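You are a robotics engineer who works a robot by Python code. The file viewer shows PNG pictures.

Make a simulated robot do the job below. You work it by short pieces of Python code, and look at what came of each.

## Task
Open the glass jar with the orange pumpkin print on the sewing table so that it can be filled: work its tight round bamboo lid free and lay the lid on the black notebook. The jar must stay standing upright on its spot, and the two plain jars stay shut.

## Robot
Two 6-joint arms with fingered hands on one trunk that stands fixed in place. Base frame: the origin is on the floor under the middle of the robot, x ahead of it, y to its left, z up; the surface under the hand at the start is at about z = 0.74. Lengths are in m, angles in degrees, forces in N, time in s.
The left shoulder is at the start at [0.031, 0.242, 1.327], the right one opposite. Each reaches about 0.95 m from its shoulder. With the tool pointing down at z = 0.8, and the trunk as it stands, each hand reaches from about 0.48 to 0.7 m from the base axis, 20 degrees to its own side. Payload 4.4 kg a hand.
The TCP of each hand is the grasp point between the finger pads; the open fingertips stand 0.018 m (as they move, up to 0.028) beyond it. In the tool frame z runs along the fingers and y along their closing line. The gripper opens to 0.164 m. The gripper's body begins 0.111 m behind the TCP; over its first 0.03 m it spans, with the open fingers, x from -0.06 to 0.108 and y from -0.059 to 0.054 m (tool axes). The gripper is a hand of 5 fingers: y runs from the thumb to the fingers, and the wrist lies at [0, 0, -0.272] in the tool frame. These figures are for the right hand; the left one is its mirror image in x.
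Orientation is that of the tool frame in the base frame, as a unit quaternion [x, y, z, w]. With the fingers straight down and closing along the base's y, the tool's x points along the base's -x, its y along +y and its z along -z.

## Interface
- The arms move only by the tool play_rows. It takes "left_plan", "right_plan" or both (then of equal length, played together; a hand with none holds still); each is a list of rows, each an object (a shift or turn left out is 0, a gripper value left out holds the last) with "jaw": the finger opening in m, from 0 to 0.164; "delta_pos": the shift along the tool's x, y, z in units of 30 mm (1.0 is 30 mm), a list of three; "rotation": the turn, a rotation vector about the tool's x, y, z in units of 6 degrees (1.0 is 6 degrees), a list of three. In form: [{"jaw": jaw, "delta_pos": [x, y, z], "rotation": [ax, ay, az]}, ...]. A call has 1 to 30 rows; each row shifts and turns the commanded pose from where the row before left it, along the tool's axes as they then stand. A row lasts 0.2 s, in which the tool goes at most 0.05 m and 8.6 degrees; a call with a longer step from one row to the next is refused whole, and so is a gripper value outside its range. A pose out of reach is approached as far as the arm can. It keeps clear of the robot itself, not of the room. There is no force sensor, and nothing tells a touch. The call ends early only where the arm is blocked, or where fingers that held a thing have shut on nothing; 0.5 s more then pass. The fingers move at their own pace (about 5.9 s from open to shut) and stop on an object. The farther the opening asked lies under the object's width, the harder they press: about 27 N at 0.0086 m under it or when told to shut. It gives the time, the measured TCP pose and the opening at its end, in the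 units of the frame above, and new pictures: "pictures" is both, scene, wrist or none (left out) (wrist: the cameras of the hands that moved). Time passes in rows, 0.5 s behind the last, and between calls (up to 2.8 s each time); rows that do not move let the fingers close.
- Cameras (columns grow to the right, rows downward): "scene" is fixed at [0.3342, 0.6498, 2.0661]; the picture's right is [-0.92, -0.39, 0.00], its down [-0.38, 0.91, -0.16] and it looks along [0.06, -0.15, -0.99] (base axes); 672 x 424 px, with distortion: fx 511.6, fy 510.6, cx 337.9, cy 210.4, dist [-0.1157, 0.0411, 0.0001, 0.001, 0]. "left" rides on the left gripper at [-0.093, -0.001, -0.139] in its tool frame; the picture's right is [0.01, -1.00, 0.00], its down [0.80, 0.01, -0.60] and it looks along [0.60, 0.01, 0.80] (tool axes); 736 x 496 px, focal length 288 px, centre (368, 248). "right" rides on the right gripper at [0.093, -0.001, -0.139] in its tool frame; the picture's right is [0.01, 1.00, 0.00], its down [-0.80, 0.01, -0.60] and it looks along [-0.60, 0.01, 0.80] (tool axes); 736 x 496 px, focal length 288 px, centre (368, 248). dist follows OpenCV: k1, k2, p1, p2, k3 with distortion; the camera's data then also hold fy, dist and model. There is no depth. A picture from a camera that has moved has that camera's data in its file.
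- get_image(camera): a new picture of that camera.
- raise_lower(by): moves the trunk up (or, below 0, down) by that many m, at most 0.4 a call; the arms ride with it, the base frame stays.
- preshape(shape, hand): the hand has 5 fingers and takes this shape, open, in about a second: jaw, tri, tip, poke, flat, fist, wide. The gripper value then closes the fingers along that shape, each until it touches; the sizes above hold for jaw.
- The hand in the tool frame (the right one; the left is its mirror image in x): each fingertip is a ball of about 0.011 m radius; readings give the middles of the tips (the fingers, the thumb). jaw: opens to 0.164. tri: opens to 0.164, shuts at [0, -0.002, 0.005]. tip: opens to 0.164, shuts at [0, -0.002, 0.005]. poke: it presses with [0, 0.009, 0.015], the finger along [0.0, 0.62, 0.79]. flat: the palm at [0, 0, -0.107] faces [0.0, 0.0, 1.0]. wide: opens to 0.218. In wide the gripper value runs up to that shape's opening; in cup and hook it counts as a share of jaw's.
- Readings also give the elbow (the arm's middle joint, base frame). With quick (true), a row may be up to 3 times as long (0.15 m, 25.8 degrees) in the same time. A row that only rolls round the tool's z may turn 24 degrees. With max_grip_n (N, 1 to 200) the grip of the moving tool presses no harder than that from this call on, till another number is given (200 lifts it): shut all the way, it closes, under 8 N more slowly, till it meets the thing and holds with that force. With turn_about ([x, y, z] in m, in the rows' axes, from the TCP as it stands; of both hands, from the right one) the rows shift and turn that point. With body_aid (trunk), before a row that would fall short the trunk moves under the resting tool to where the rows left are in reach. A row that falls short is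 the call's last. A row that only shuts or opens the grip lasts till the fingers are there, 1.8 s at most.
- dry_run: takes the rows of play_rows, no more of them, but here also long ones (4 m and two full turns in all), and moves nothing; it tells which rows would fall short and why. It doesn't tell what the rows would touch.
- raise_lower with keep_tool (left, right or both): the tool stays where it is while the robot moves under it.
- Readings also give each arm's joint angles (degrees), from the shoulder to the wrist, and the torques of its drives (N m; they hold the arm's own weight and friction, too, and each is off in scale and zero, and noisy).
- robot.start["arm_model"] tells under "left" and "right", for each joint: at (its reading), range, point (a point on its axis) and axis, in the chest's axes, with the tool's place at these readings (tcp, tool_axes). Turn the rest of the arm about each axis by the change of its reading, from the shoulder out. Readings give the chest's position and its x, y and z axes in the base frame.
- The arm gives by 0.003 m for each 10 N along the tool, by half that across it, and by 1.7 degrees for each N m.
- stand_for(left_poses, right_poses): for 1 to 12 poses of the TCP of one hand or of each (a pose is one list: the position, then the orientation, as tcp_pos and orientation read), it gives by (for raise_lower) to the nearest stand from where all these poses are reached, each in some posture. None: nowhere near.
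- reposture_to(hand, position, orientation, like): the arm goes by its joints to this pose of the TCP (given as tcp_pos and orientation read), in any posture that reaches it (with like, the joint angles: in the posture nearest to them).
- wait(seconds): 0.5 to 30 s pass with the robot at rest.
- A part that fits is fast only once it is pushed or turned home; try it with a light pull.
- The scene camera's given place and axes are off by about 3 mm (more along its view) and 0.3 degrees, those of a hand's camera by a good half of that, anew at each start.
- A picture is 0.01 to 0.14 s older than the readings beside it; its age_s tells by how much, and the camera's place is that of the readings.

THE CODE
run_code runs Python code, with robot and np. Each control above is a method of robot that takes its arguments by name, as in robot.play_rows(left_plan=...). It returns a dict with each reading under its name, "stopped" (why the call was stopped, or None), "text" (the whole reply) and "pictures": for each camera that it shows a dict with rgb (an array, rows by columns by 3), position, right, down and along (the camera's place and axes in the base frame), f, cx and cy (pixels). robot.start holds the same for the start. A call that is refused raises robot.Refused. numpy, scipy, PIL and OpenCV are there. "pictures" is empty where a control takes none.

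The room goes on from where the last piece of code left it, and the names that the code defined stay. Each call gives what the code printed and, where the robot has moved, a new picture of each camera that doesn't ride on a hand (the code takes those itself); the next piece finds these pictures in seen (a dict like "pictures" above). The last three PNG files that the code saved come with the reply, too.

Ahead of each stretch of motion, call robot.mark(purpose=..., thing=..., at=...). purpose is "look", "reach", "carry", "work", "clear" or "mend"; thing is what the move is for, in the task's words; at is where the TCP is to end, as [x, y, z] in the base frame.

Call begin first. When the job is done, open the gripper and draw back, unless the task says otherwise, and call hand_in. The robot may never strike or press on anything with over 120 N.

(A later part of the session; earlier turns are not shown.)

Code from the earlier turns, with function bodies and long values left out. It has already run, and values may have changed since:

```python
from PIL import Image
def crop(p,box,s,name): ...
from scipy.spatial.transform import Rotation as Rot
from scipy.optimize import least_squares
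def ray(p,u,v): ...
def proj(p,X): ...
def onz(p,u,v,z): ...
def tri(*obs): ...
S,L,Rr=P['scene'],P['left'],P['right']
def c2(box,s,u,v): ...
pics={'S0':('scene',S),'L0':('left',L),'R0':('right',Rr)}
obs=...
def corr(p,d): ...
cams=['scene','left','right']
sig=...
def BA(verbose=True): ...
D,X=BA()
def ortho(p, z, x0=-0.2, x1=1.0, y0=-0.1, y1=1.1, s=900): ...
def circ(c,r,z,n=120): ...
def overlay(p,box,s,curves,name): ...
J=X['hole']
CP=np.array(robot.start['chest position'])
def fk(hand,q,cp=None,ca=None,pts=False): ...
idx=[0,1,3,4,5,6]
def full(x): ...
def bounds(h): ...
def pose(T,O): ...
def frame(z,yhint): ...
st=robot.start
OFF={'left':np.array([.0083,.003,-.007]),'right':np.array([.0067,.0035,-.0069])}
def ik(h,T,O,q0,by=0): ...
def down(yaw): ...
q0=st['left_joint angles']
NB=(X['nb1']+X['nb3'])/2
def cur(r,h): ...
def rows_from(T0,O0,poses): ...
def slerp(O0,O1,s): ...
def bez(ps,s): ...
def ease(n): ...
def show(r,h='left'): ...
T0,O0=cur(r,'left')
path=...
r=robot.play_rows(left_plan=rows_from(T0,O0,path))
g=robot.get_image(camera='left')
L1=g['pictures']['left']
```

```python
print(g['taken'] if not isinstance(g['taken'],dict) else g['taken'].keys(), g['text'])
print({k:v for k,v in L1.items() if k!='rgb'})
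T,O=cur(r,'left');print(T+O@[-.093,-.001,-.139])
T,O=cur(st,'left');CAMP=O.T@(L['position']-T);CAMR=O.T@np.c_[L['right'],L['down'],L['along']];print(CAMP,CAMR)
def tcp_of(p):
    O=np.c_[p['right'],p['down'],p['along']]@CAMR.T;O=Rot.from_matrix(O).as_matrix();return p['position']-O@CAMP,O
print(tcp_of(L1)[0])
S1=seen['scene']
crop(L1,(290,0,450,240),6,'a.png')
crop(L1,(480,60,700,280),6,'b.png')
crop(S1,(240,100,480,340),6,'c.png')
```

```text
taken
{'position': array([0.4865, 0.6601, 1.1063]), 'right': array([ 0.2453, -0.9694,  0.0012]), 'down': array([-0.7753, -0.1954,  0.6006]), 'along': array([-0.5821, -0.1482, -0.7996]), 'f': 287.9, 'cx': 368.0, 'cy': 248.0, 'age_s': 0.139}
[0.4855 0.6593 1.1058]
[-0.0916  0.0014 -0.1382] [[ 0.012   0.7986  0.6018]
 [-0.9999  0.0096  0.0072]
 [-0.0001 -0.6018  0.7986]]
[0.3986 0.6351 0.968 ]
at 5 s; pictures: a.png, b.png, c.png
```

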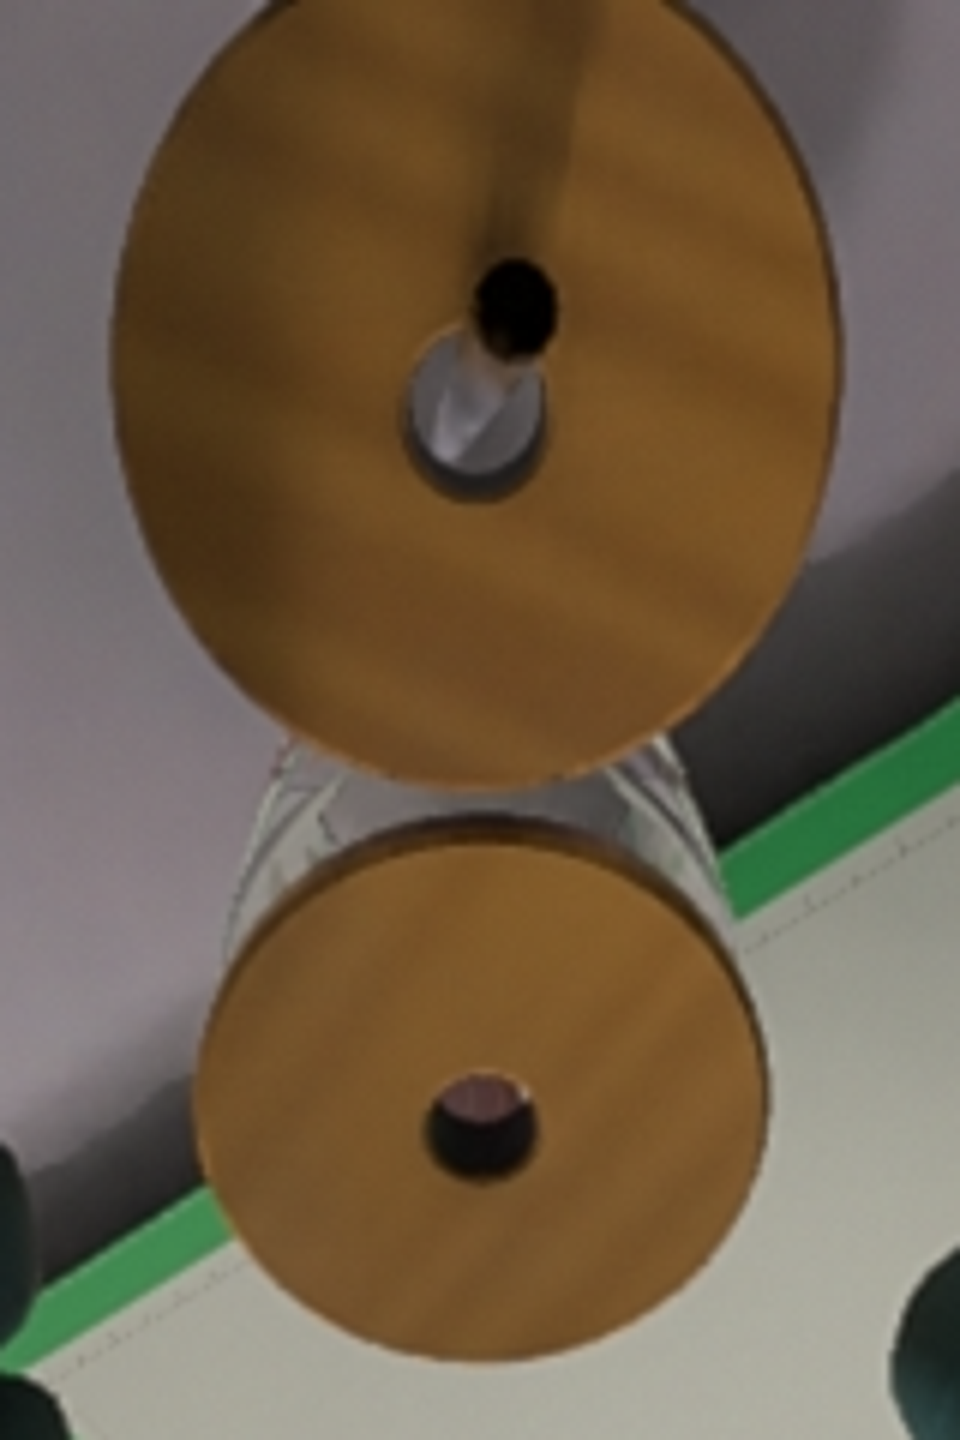

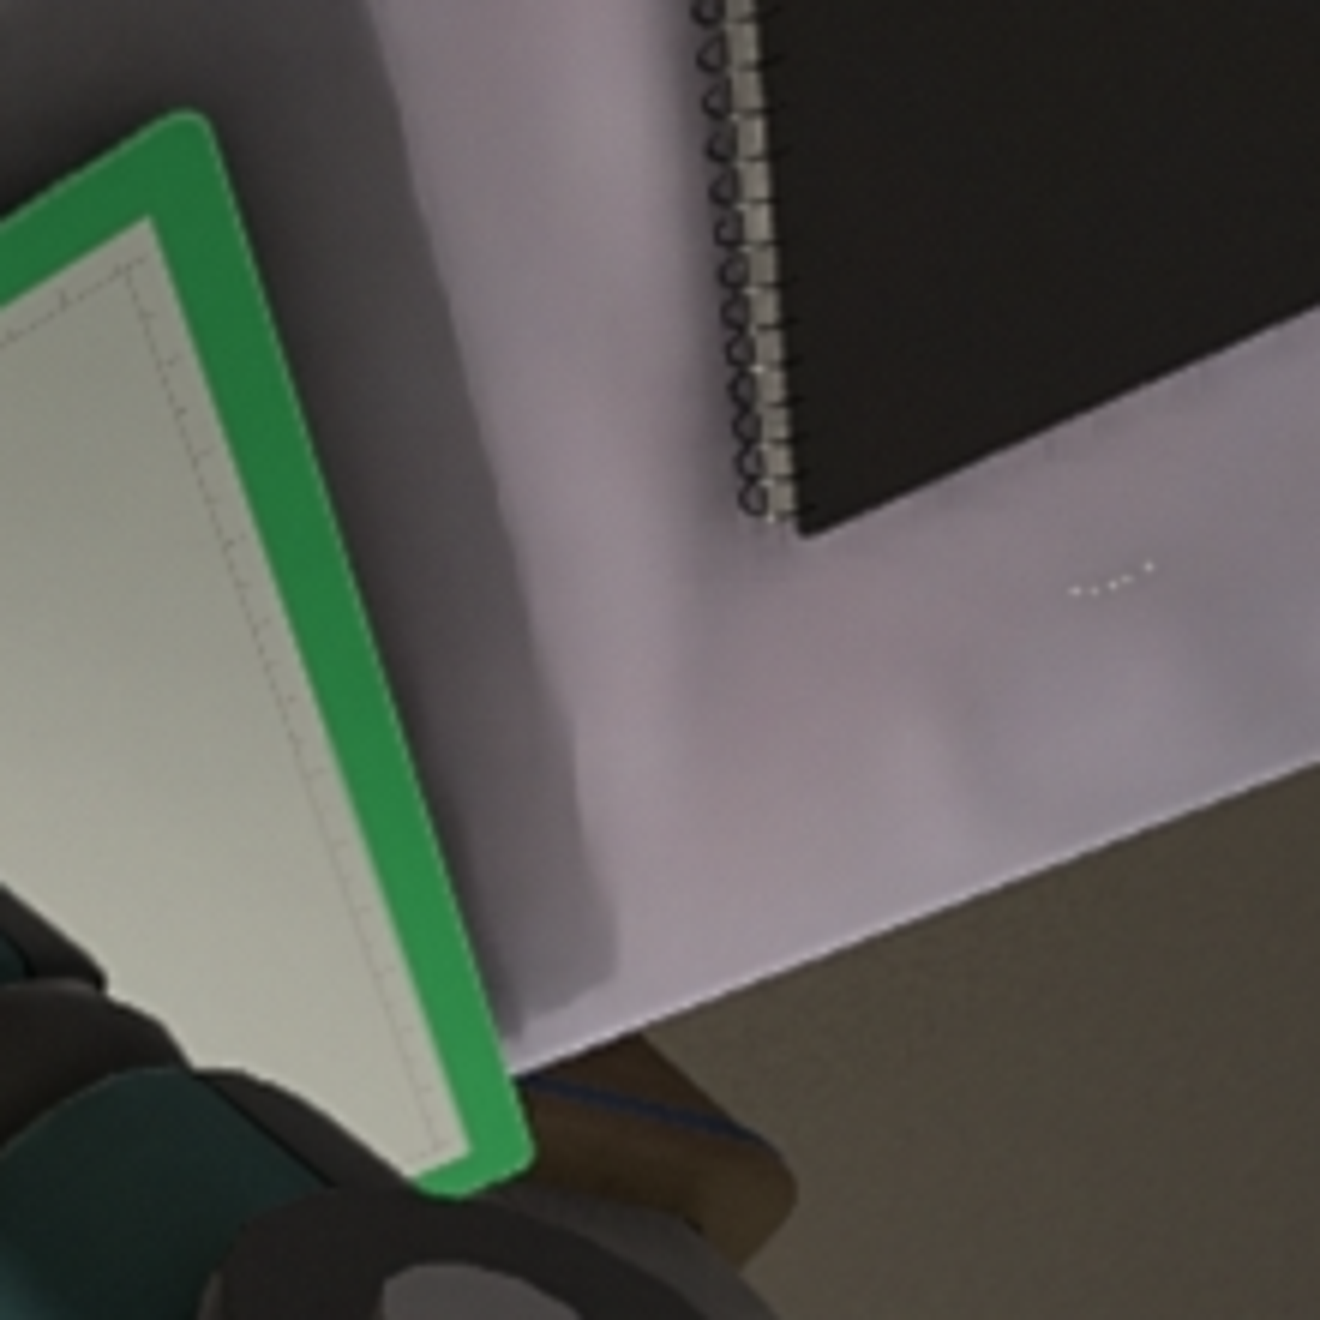

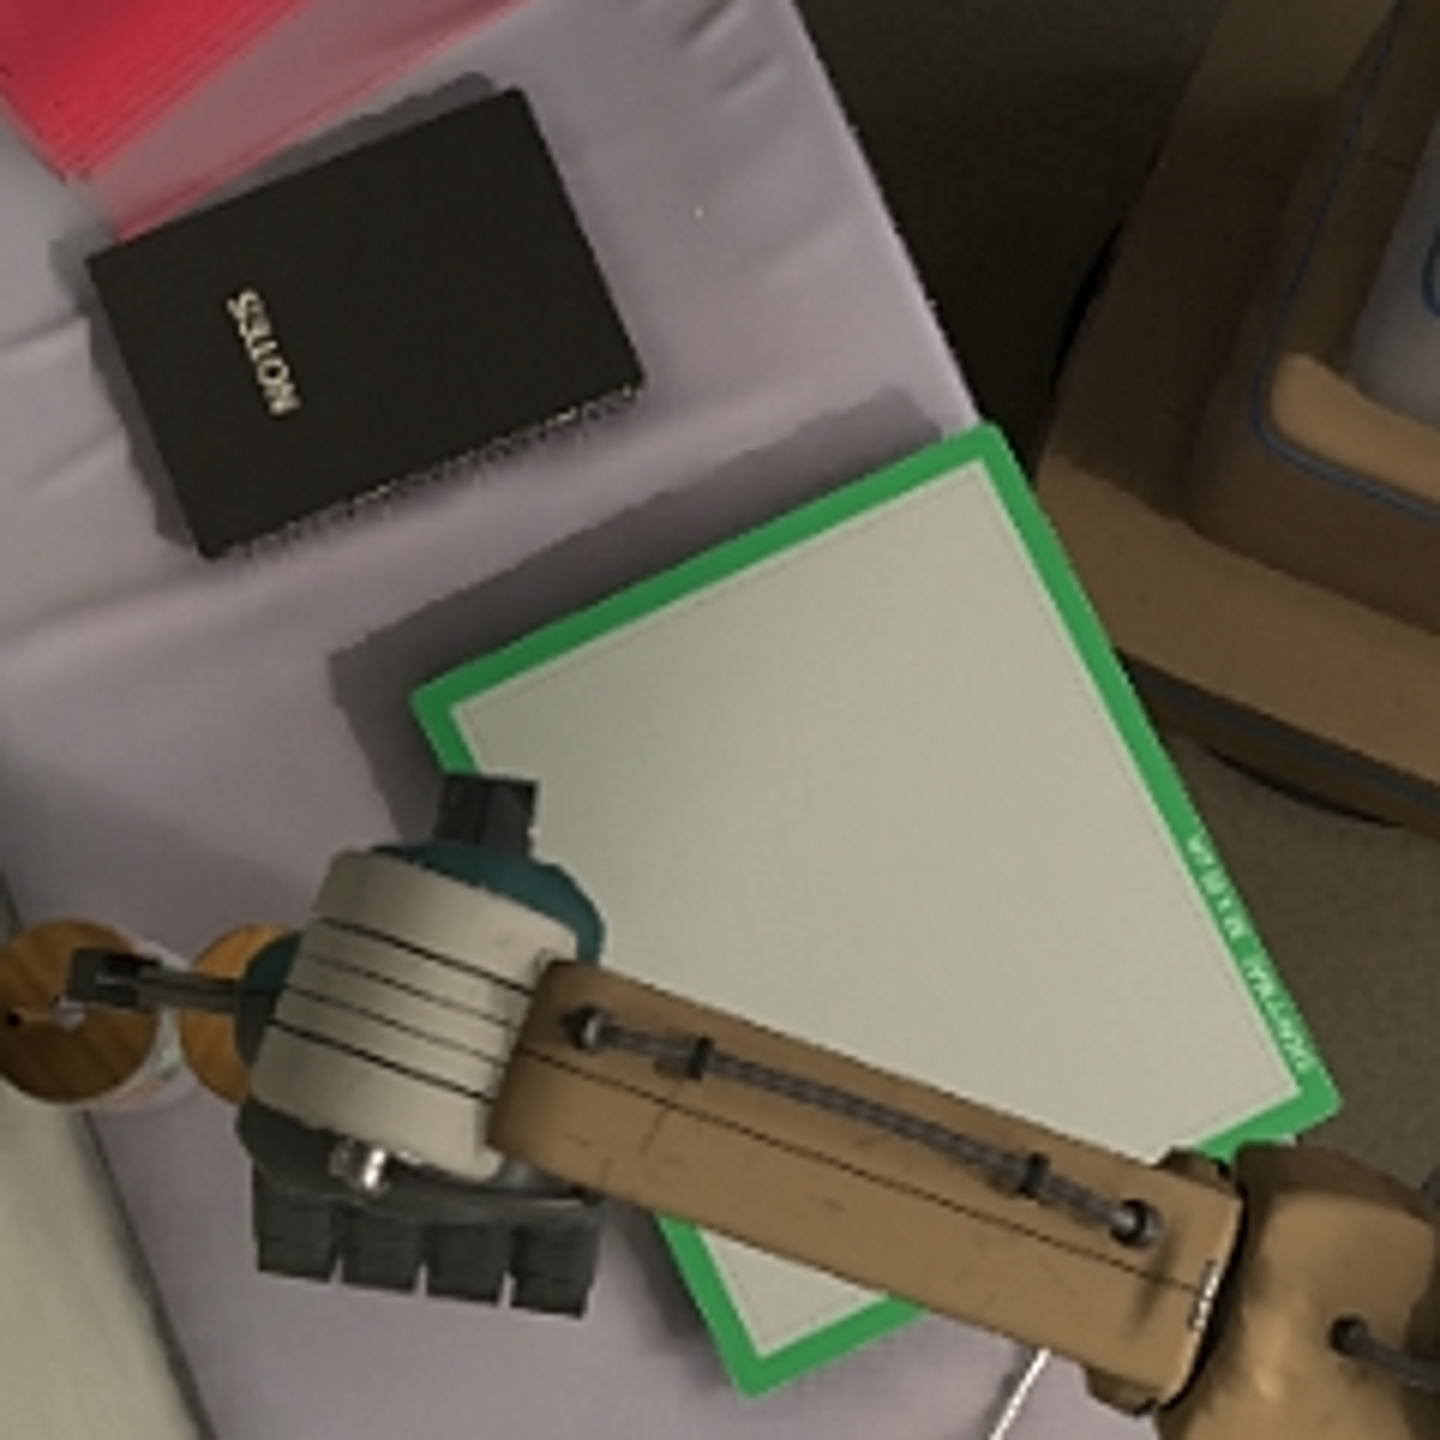

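```python
pics['L1']=('left',L1)
obs.pop('speck')
obs['hole']['L1']=c2((290,0),6,481,1127)
obs['holemid']={'S0':c2((220,230),9,583,357),'L1':c2((290,0),6,475,415)}
obs['strawmid']={'S0':c2((220,230),9,513,331),'L1':c2((290,0),6,515,310)}
obs['boardin']['L1']=c2((480,60),6,472,1152)
obs['boardin2']={'S0':c2((240,100),6,448,707),'L0':c2((230,90),4,551,151),'L1':c2((480,60),6,150,215)}
obs['boardin3']={'S0':c2((240,100),6,1302,1092),'L0':c2((235,250),9,1156,634),'L1':c2((0,0),2,773,648)}
obs['nb2']['L1']=c2((480,60),6,800,544)
obs['nb3']['S0']=c2((240,100),6,205,563)
def BA(verbose=True):
    names=list(obs);pk=[k for k in pics if pics[k][0]!='scene'];n0=18+6*len(pk)
    X0=np.array([tri(*[(pics[k][1],*uv) for k,uv in obs[n].items()])[0] for n in names])
    sp=np.r_[[.001]*3,[np.radians(.08)]*3]
    def unpack(x):
        D={c:x[6*i:6*i+6] for i,c in enumerate(cams)};E={k:x[18+6*i:24+6*i] for i,k in enumerate(pk)}
        return D,E,{k:corr(p,D[c]+E.get(k,0)) for k,(c,p) in pics.items()},x[n0:].reshape(-1,3)
    def res(x):
        D,E,C,X=unpack(x);r=[D[c]/sig[c] for c in cams]+[E[k]/sp for k in pk]
        for n,Xi in zip(names,X):
            for k,uv in obs[n].items(): r.append((proj(C[k],Xi)[0]-uv)/.4)
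        return np.concatenate(r)
    s=least_squares(res,np.r_[np.zeros(n0),X0.ravel()],loss='soft_l1',f_scale=2,x_scale=.003)
    D,E,C,X=unpack(s.x);X=dict(zip(names,X))
    if verbose:
        for c,d in {**D,**E}.items(): print(c,d[:3],np.degrees(d[3:]))
        for n in names: print(n,X[n],[np.round(proj(C[k],X[n])[0]-uv,1).tolist() for k,uv in obs[n].items()])
    return D,E,C,X
D,E,C,X=BA()
J=X['hole'];mid=X['holemid'];zt=J[2]
overlay(C['L1'],(290,0,450,240),6,[np.r_[circ(J,.034,zt),circ(mid,.034,mid[2])],circ(J,.034,zt-.008),np.r_[circ(J,.007,zt),circ(J,.007,zt-.016)]],'a.png')
overlay(C['L1'],(200,110,520,330),4,[np.vstack([ (np.array(t)+.011*np.array([np.cos(a)*np.cos(b),np.sin(a)*np.cos(b),np.sin(b)]))@cur(r,'left')[1].T+cur(r,'left')[0] for a in np.linspace(0,6.28,24) for b in np.linspace(-1.4,1.4,9)]) for t in r['left_fingertips']],'b.png')
```

```text
scene [-0.0002  0.0015  0.0053] [-0.2737 -0.4301  0.3134]
left [ 0.     -0.0015 -0.0011] [-0.0288  0.0737 -0.1536]
right [-0.0001 -0.0006 -0.0013] [ 0.0801  0.0437 -0.0622]
L0 [ 0.0005 -0.0003 -0.0009] [-0.0134  0.0392  0.0069]
R0 [-0.     -0.0002 -0.0004] [ 0.0126  0.007  -0.0098]
L1 [-0.0005 -0.0001  0.0005] [ 0.0088 -0.0268 -0.0303]
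hole [0.4013 0.6375 0.9138] [[0.0, -0.1], [-0.0, -0.1], [-0.0, 0.0]]
holefar [0.5421 0.6833 0.9151] [[0.1, -0.0], [-0.0, -0.0]]
strawfar [0.5488 0.6915 0.9674] [[0.4, 0.0], [-0.0, -0.1]]
boardin [0.3022 0.3175 0.762 ] [[-0.2, -0.2], [0.1, 0.1], [-0.2, 0.0]]
nb1 [0.5539 0.2321 0.7457] [[-0.3, -0.1], [-0.1, 0.3], [-0.1, 0.2]]
nb2 [0.4496 0.3378 0.7475] [[-0.1, -0.0], [0.2, 0.3], [-0.1, -0.2]]
nb3 [0.596  0.4855 0.7458] [[-0.1, -0.1], [0.0, -0.1], [0.3, -0.1]]
pap1 [0.0041 0.6461 0.7369] [[-0.0, 0.0], [0.0, 0.0]]
pap2 [-0.0629  0.7032  0.7384] [[0.1, -0.2], [-0.2, -0.1]]
tabc [-0.1397  0.7444  0.7349] [[-0.3, 0.3], [0.5, 0.1]]
strawend [0.1321 0.6578 0.7363] [[-0.1, 0.1], [0.1, 0.0]]
red1 [0.5154 0.1221 0.7489] [[-0.0, -0.3], [-0.0, -0.2], [0.0, -0.2]]
bobbin [0.8329 0.0592 0.8042] [[0.0, 0.1], [-0.0, 0.1]]
N [0.5929 0.4064 0.7446] [[0.0, -0.0], [0.0, -0.1]]
holemid [0.4717 0.6564 0.9142] [[-0.0, 0.0], [0.0, 0.0]]
strawmid [0.4828 0.6567 0.9707] [[0.0, -0.1], [-0.0, -0.0]]
boardin2 [0.4714 0.5065 0.7629] [[-0.0, 0.3], [0.0, -0.1], [0.1, 0.1]]
boardin3 [0.0752 0.5199 0.7621] [[-0.0, 0.2], [0.0, -0.0], [0.1, 0.0]]
at 5 s; pictures: a.png, b.png
```

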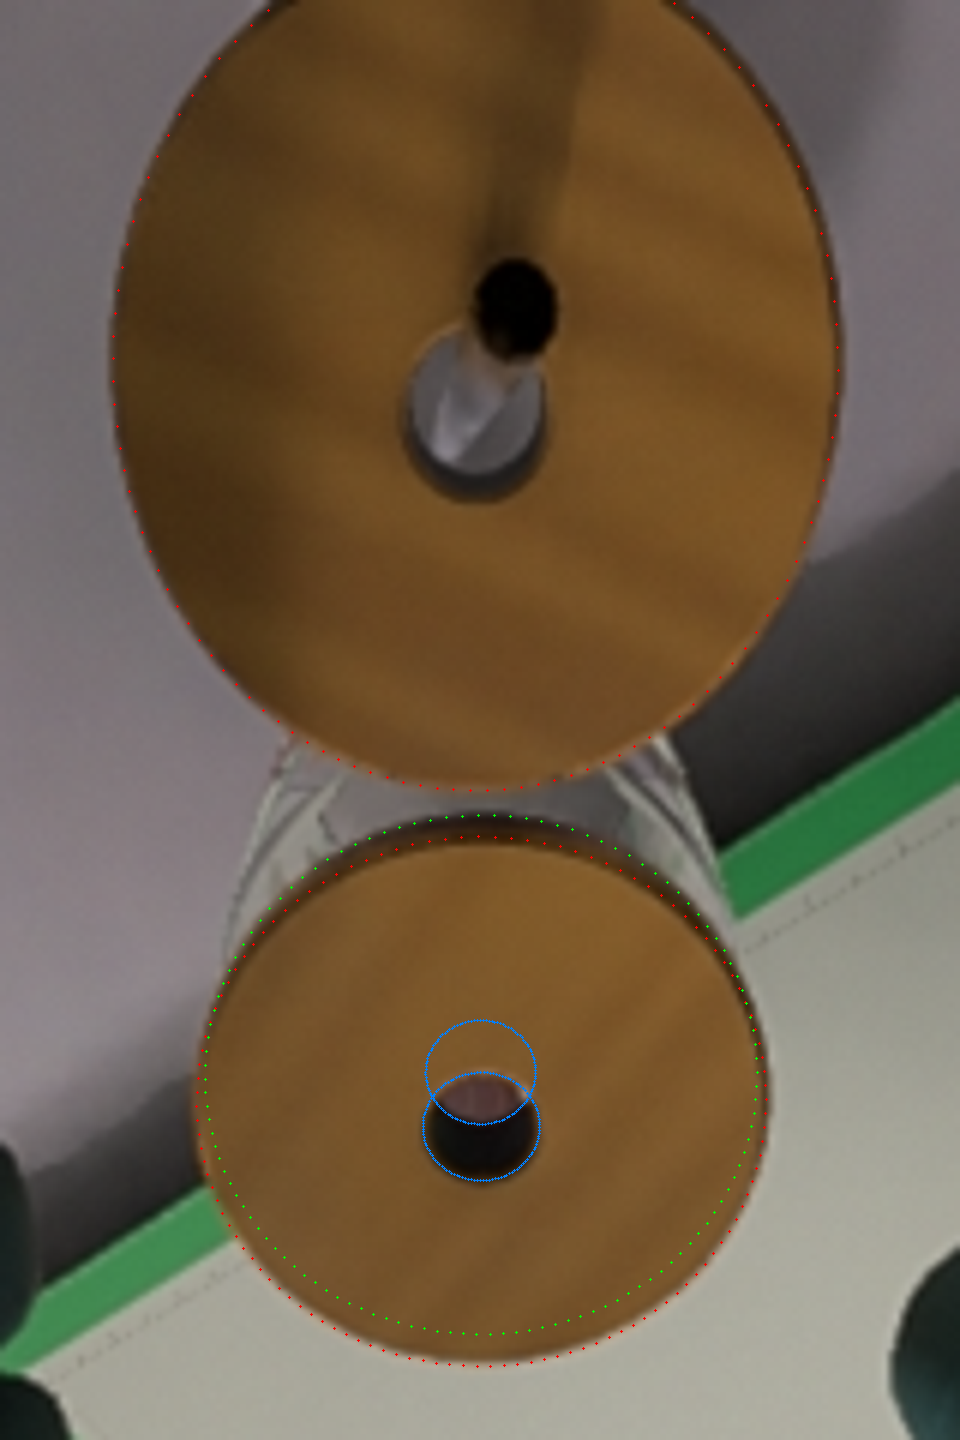

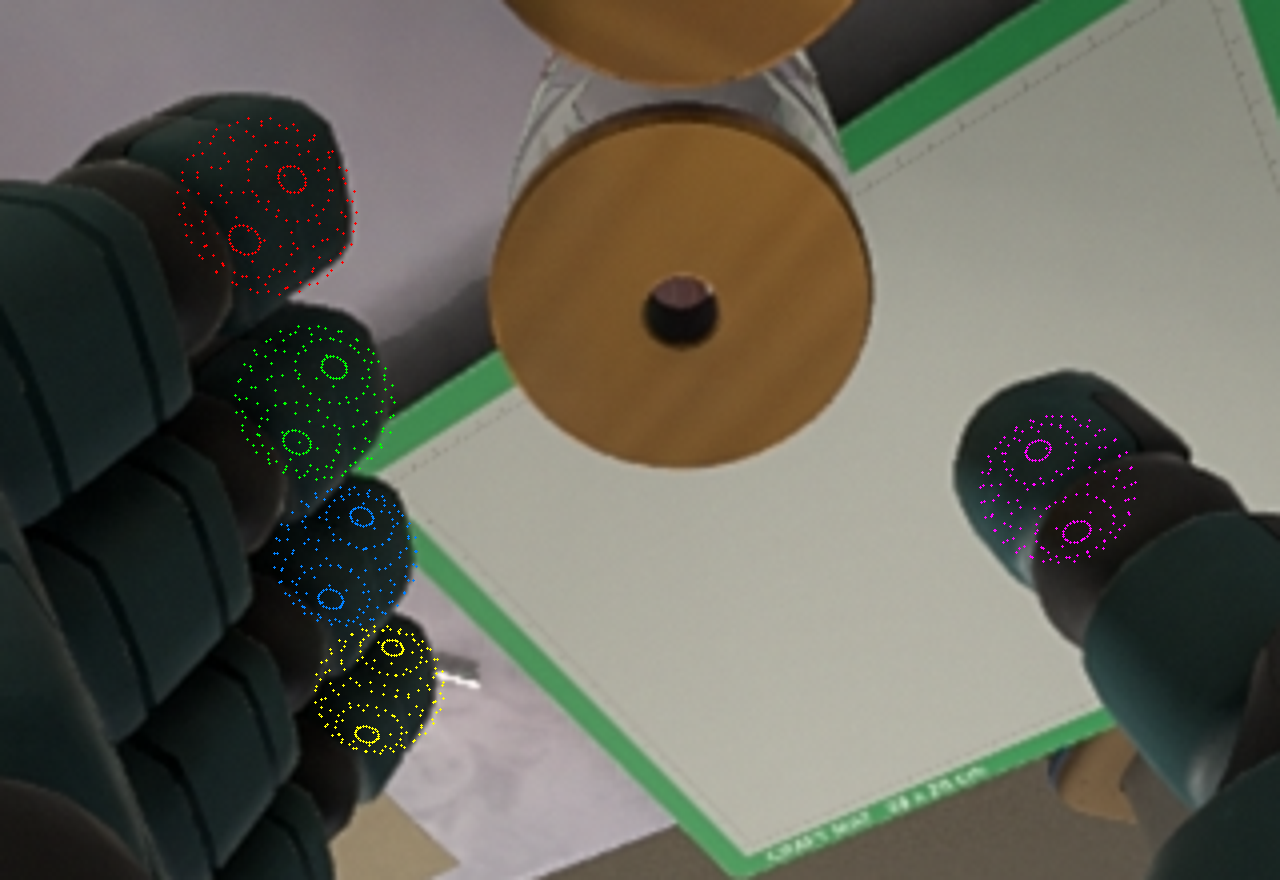

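```python
CAMP=np.array([-.093,-.001,-.139])
Te,Oe=tcp_of(corr(L1,E['L1']));Tr,Or=cur(r,'left');print(Te,Tr)
T0=.65*Te+.35*Tr;O0=down(15)
Og=down(35)@Rot.from_euler('x',-2.0,degrees=True).as_matrix()
LIDT=np.array([0,-.001,.0053])   # lid centre at contact height, tool frame
Tg=np.array([J[0],J[1],.909])-Og@LIDT
print(Tg,(np.array([[0,.042,.007],[0,-.048,.0035]])@Og.T+Tg))
path=[(bez([T0,[Tg[0],Tg[1],.95],Tg],s),slerp(O0,Og,min(1,s*1.2)),.08) for s in ease(9)]
robot.mark(purpose='reach',thing='bamboo lid of the pumpkin jar',at=Tg.tolist())
r=robot.play_rows(left_plan=rows_from(T0,O0,path));show(r)
Tc,Oc=Tg.copy(),Og.copy()
L2=robot.get_image(camera='left')['pictures']['left'];print(tcp_of(L2)[0])
crop(L2,(0,0,736,496),2,'a.png')
overlay(corr(L2,D['left']),(240,90,500,320),5,[np.r_[circ(J,.034,zt),circ(mid,.034,mid[2])],circ(J,.034,zt-.008),circ(J,.007,zt)],'b.png')
```

```text
[0.3963 0.6376 0.9667] [0.3954 0.6361 0.9668]
[0.4008 0.6382 0.9143] [[0.3766 0.6728 0.9088]
 [0.4283 0.599  0.9092]]
t 6.7 stopped None tcp [0.402  0.6379 0.9144] w 0.0797 rot vs down15 [ -1.93   0.56 -20.02]
 tips [[-0.0435, 0.0505, 0.0069], [-0.0146, 0.0514, 0.0067], [0.0146, 0.051, 0.0068], [0.0435, 0.0511, 0.0071], [0.0003, -0.0551, 0.0028]]
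 tips base [[0.4085, 0.7044, 0.9091], [0.3843, 0.6885, 0.9094], [0.3606, 0.6714, 0.9094], [0.3369, 0.6549, 0.9092], [0.4333, 0.5927, 0.9097]]
 q [6.1, 67.1, 0.0, 82.3, 64.8, -93.2, 119.6] tau [12.44, 14.48, 0.74, 2.74, -0.44, -0.02, 0.1] chest [0.0099, 0.0049, 1.3238]
[0.4006 0.6399 0.9134]
at 7 s; pictures: scene, a.png, b.png
```

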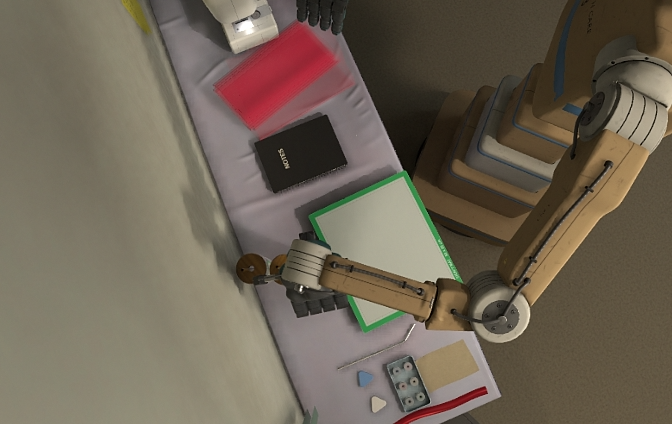

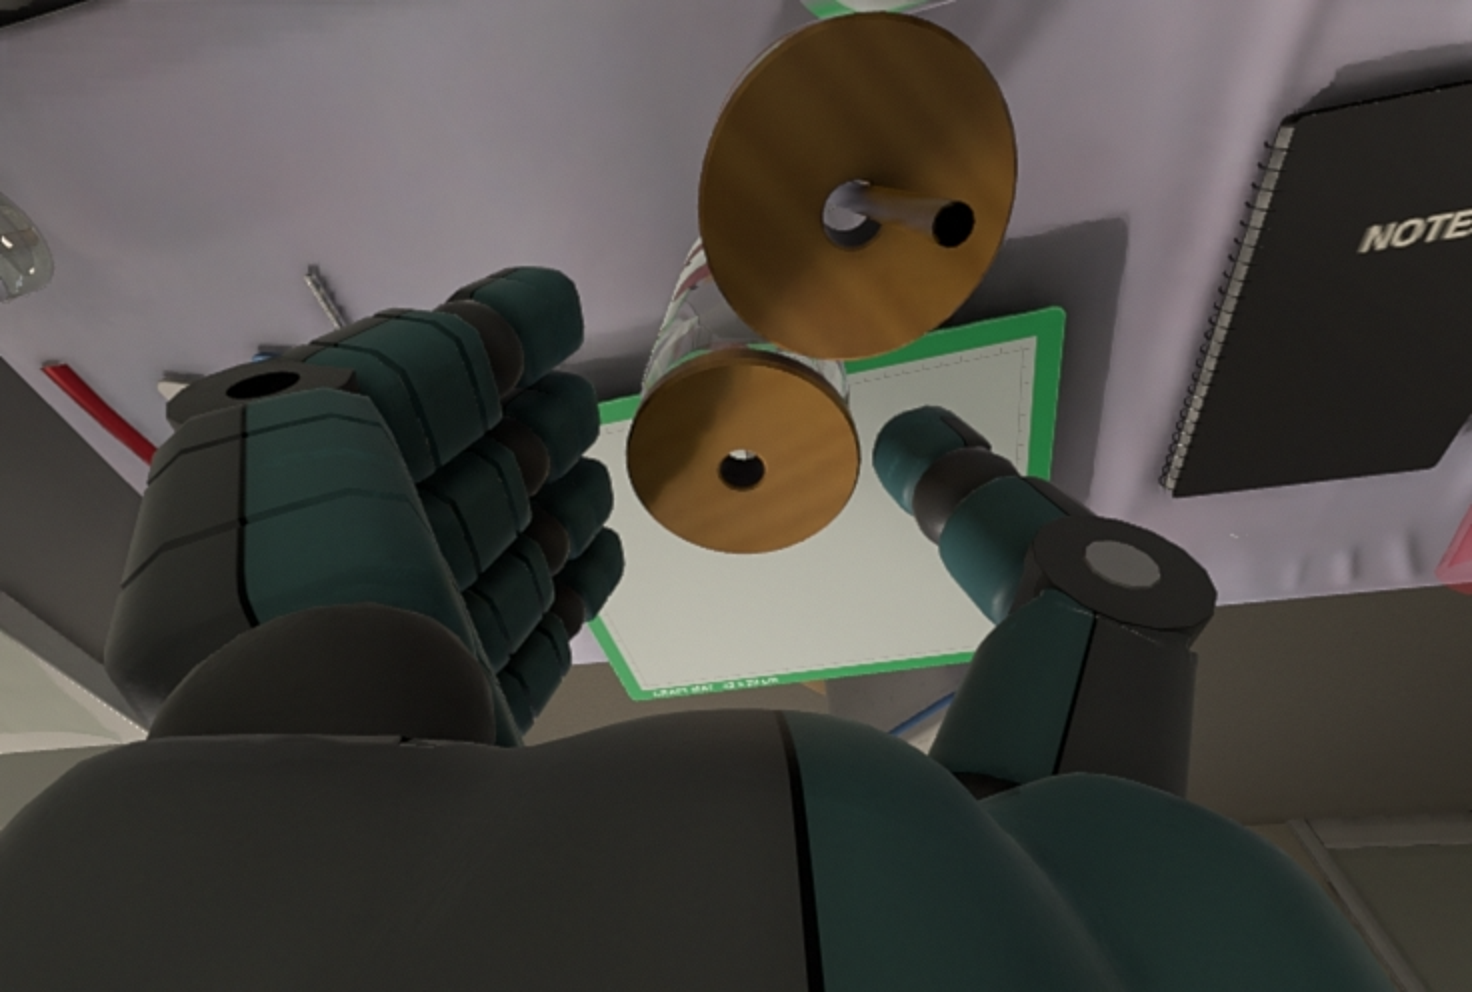

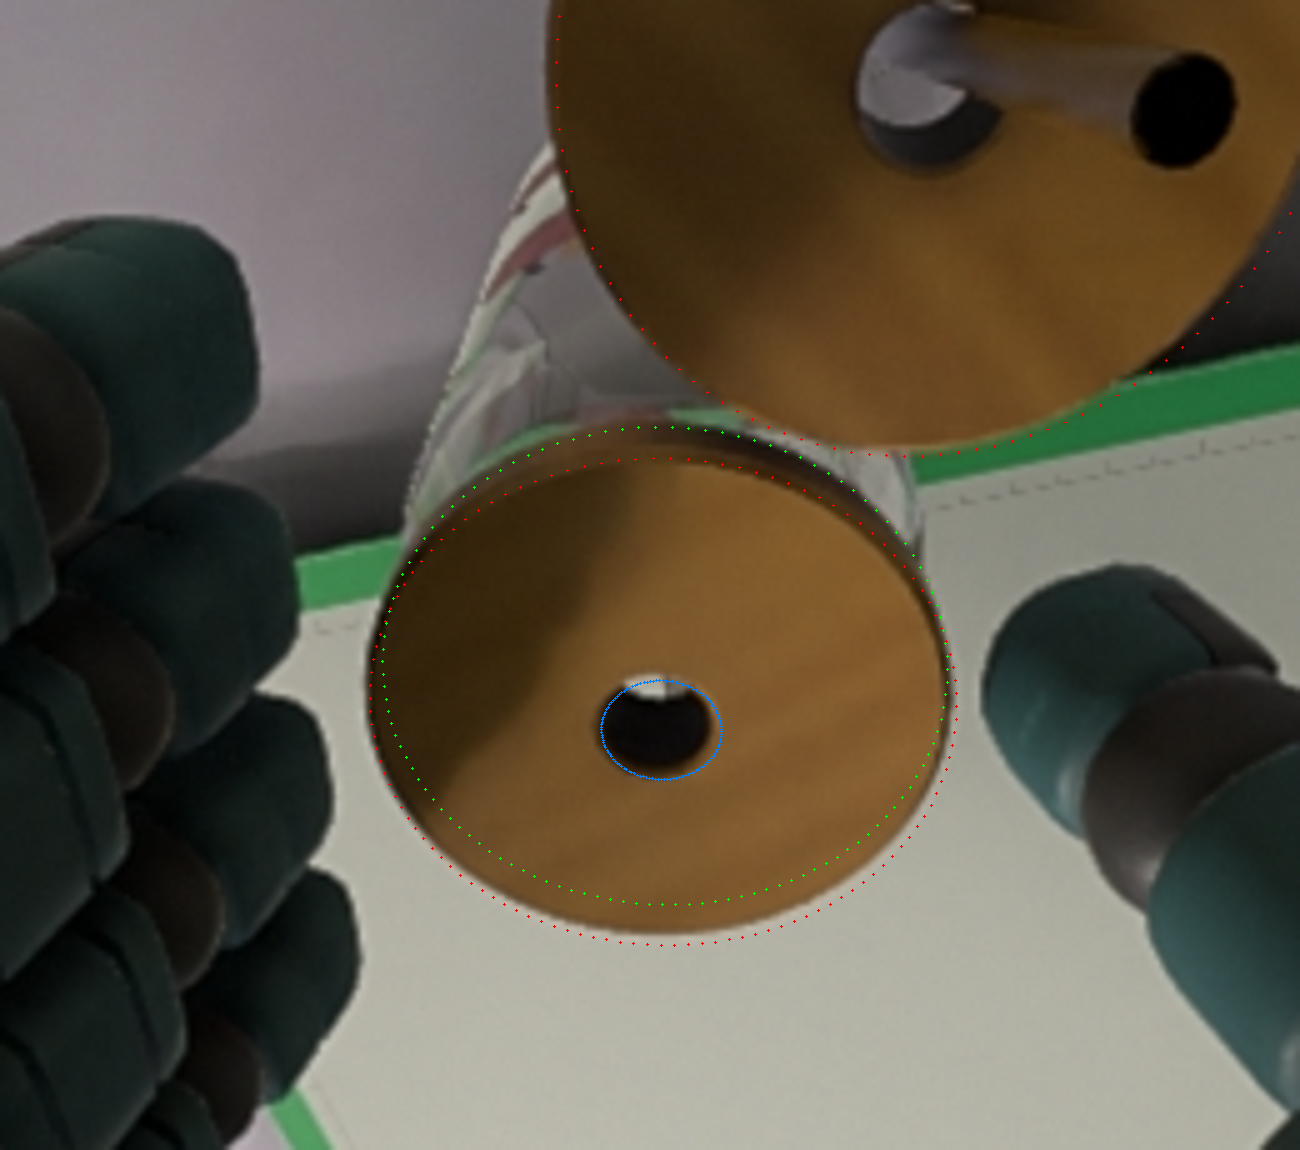

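```python
pics['L2']=('left',L2)
obs['hole']['L2']=c2((240,90),5,655,722)
obs['holemid']['L2']=c2((240,90),5,931,87)
obs['strawmid']['L2']=c2((240,90),5,1184,110)
obs['boardin2']['L2']=c2((0,0),2,1036,337)
obs['boardin3']['L2']=c2((0,0),2,643,689)
obs['nb2']['L2']=c2((0,0),2,1171,498)
D,E,C,X=BA()
J=X['hole'];mid=X['holemid'];zt=J[2]
Te,Oe=tcp_of(corr(L2,E['L2']));print('tcp',Te,'lid top in tool',Oe.T@(J-Te))
def balls(r,T,O): return [np.vstack([(np.array(t)+rad*np.array([np.cos(a)*np.cos(b),np.sin(a)*np.cos(b),np.sin(b)]))@O.T+T for a in np.linspace(0,6.28,24) for b in np.linspace(-1.4,1.4,9)]) for t,rad in zip(r['left_fingertips'],[.011]*4+[.014])]
overlay(C['L2'],(240,90,500,320),5,balls(r,Te,Oe)+[circ(J,.034,zt)],'b.png')
```

```text
scene [0.     0.0017 0.004 ] [-0.2685 -0.4099  0.2821]
left [-0.     -0.0015 -0.0012] [-0.057   0.1239 -0.1393]
right [-0.0005 -0.0008 -0.0013] [ 0.0879  0.0201 -0.0938]
L0 [ 0.0006 -0.0006 -0.0003] [-0.0051  0.0411  0.014 ]
R0 [-0.0001 -0.0002 -0.0004] [ 0.0138  0.0032 -0.0147]
L1 [-0.0008 -0.0005  0.001 ] [-0.0049 -0.0589 -0.0191]
L2 [ 0.0002  0.0006 -0.0011] [ 0.0009  0.0352 -0.0161]
hole [0.4008 0.6376 0.9125] [[-0.0, -0.0], [-0.0, -0.2], [-0.0, 0.0], [-0.0, 0.1]]
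holefar [0.5418 0.6835 0.9137] [[0.1, -0.0], [-0.0, -0.0]]
strawfar [0.5485 0.6917 0.9662] [[0.4, 0.0], [-0.0, -0.1]]
boardin [0.3014 0.3167 0.7609] [[-0.2, -0.2], [0.1, 0.1], [-0.2, 0.0]]
nb1 [0.5536 0.2316 0.7451] [[-0.3, -0.1], [-0.1, 0.4], [-0.1, 0.2]]
nb2 [0.4492 0.3371 0.7462] [[-0.2, -0.0], [0.1, 0.2], [-0.1, -0.2], [-0.0, 0.1]]
nb3 [0.5958 0.4852 0.7449] [[-0.1, -0.1], [0.0, -0.1], [0.3, -0.2]]
pap1 [0.0025 0.6459 0.7354] [[-0.0, 0.0], [0.0, 0.0]]
pap2 [-0.0647  0.7031  0.7368] [[0.1, -0.1], [-0.2, -0.1]]
tabc [-0.1417  0.7443  0.7333] [[-0.3, 0.3], [0.5, 0.1]]
strawend [0.1308 0.6576 0.7347] [[-0.1, 0.1], [0.1, 0.0]]
red1 [0.5152 0.1215 0.7483] [[-0.1, -0.2], [-0.0, -0.2], [0.0, -0.2]]
bobbin [0.833  0.0586 0.8037] [[0.1, 0.1], [-0.0, 0.1]]
N [0.5927 0.406  0.7438] [[0.0, -0.0], [0.0, -0.1]]
holemid [0.4714 0.6566 0.912 ] [[-0.0, 0.0], [-0.0, 0.1], [0.0, -0.0]]
strawmid [0.4825 0.6568 0.966 ] [[0.1, -0.0], [-0.0, -0.1], [-0.0, 0.1]]
boardin2 [0.4707 0.5061 0.7616] [[0.1, 0.2], [0.1, 0.1], [-0.0, 0.4], [0.2, -0.5]]
boardin3 [0.0736 0.5195 0.7602] [[0.0, 0.3], [0.0, -0.1], [0.2, -0.2], [-0.1, 0.3]]
tcp [0.4009 0.6397 0.9146] lid top in tool [ 0.0013 -0.0017  0.0021]
at 7 s; pictures: b.png
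```

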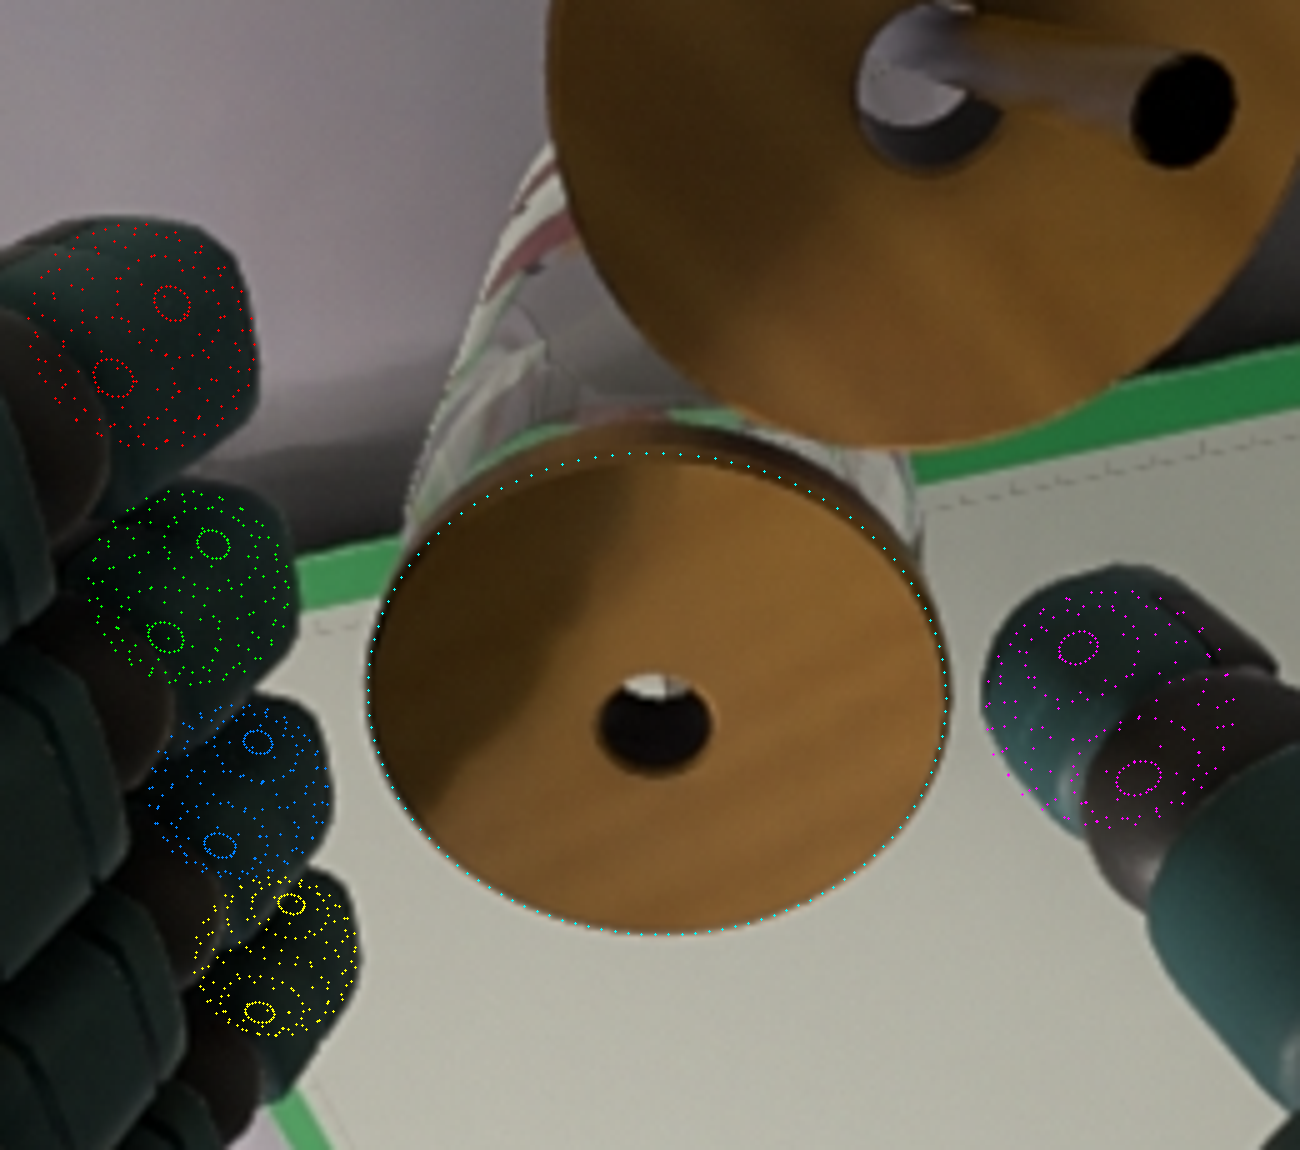

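```python
def go(path,**kw):
    global Tc,Oc,r
    r=robot.play_rows(left_plan=rows_from(Tc,Oc,path),**kw)
    Tc,Oc=np.array(path[-1][0]),path[-1][1];show(r);return r
def look(name='a.png',box=(220,0,540,320),s=4):
    p=robot.get_image(camera='left')['pictures']['left'];crop(p,box,s,name);return p
Tg=Tc+Oc@np.array([.0008,-.0022,.0012])
robot.mark(purpose='reach',thing='bamboo lid of the pumpkin jar',at=Tg.tolist())
go([(Tg,Og,.075),(Tg,Og,.053),(Tg,Og,.053)])
L3=look()
```

```text
t 8.4 stopped None tcp [0.4021 0.6362 0.9132] w 0.0611 rot vs down15 [ -1.93   0.56 -20.05]
 tips [[-0.0431, 0.0421, 0.0063], [-0.0143, 0.0422, 0.0053], [0.0141, 0.0421, 0.0059], [0.0431, 0.0415, 0.0062], [-0.0006, -0.0436, 0.0016]]
 tips base [[0.4131, 0.6956, 0.9082], [0.3895, 0.6791, 0.9093], [0.3663, 0.6627, 0.9088], [0.3429, 0.6456, 0.9086], [0.4276, 0.6009, 0.9101]]
 q [6.1, 66.7, 0.0, 82.5, 64.4, -93.3, 119.8] tau [13.6, 14.32, 0.8, 2.9, -0.34, -0.12, 0.13] chest [0.0099, 0.0051, 1.3238]
at 8 s; pictures: scene, a.png
```

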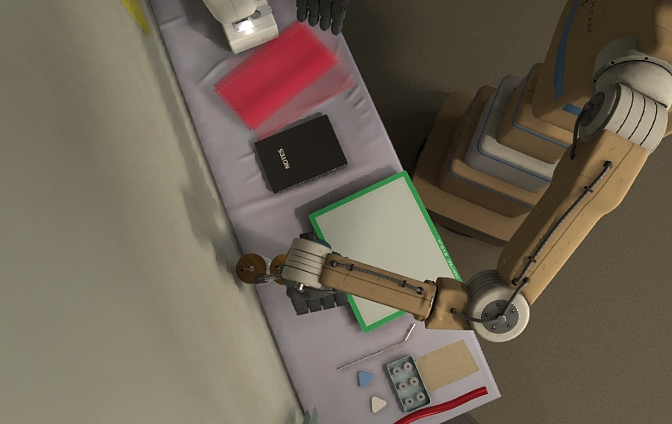

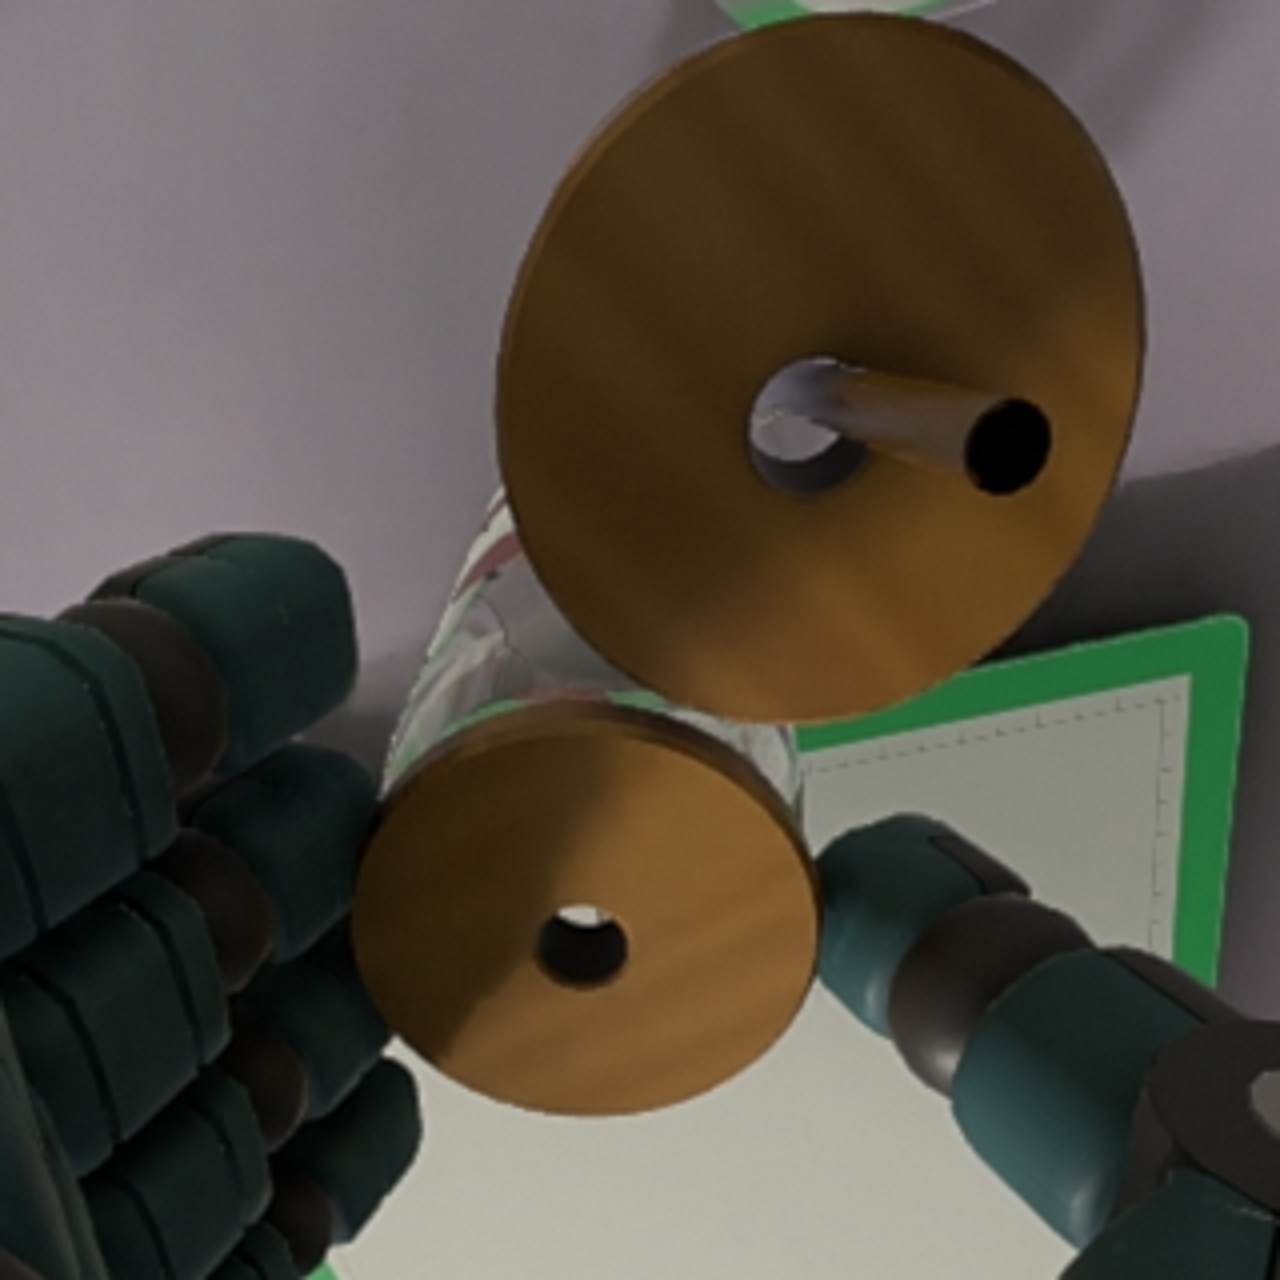

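```python
Y=down(35)[:,1];Xa=down(35)[:,0];Z=np.array([0,0,1.])
LC=np.array([J[0],J[1],zt-.008])
def about(T,O,piv,axis,deg,shift=0):
    R=Rot.from_rotvec(np.array(axis)*np.radians(deg)).as_matrix();return piv+R@(T-piv)+shift,R@O
axF=np.cross(Y,Z)  # positive turn lifts the fingers' side
path=[(*about(Tg,Og,LC-.032*Y,axF,a,-Z*d),.045) for a,d in [(0.3,.0015),(1,.002),(2,.002),(3,.002)]]
robot.mark(purpose='work',thing='bamboo lid of the pumpkin jar',at=path[-1][0].tolist())
go(path)
L4=look()
```

```text
t 9.7 stopped None tcp [0.4013 0.6354 0.9122] w 0.0609 rot vs down15 [ -4.76   0.88 -19.94]
 tips [[-0.0431, 0.0421, 0.0063], [-0.0143, 0.0422, 0.0053], [0.0141, 0.0421, 0.0059], [0.0431, 0.0415, 0.0062], [-0.0006, -0.0436, 0.0016]]
 tips base [[0.4123, 0.6949, 0.9094], [0.3887, 0.6784, 0.9105], [0.3654, 0.6621, 0.9099], [0.342, 0.645, 0.9095], [0.4266, 0.6002, 0.9069]]
 q [7.3, 65.3, 0.0, 83.2, 60.5, -95.8, 120.6] tau [13.93, 14.34, 0.78, 2.62, -0.7, -0.34, 0.15] chest [0.0099, 0.0049, 1.3238]
at 10 s; pictures: scene, a.png
```

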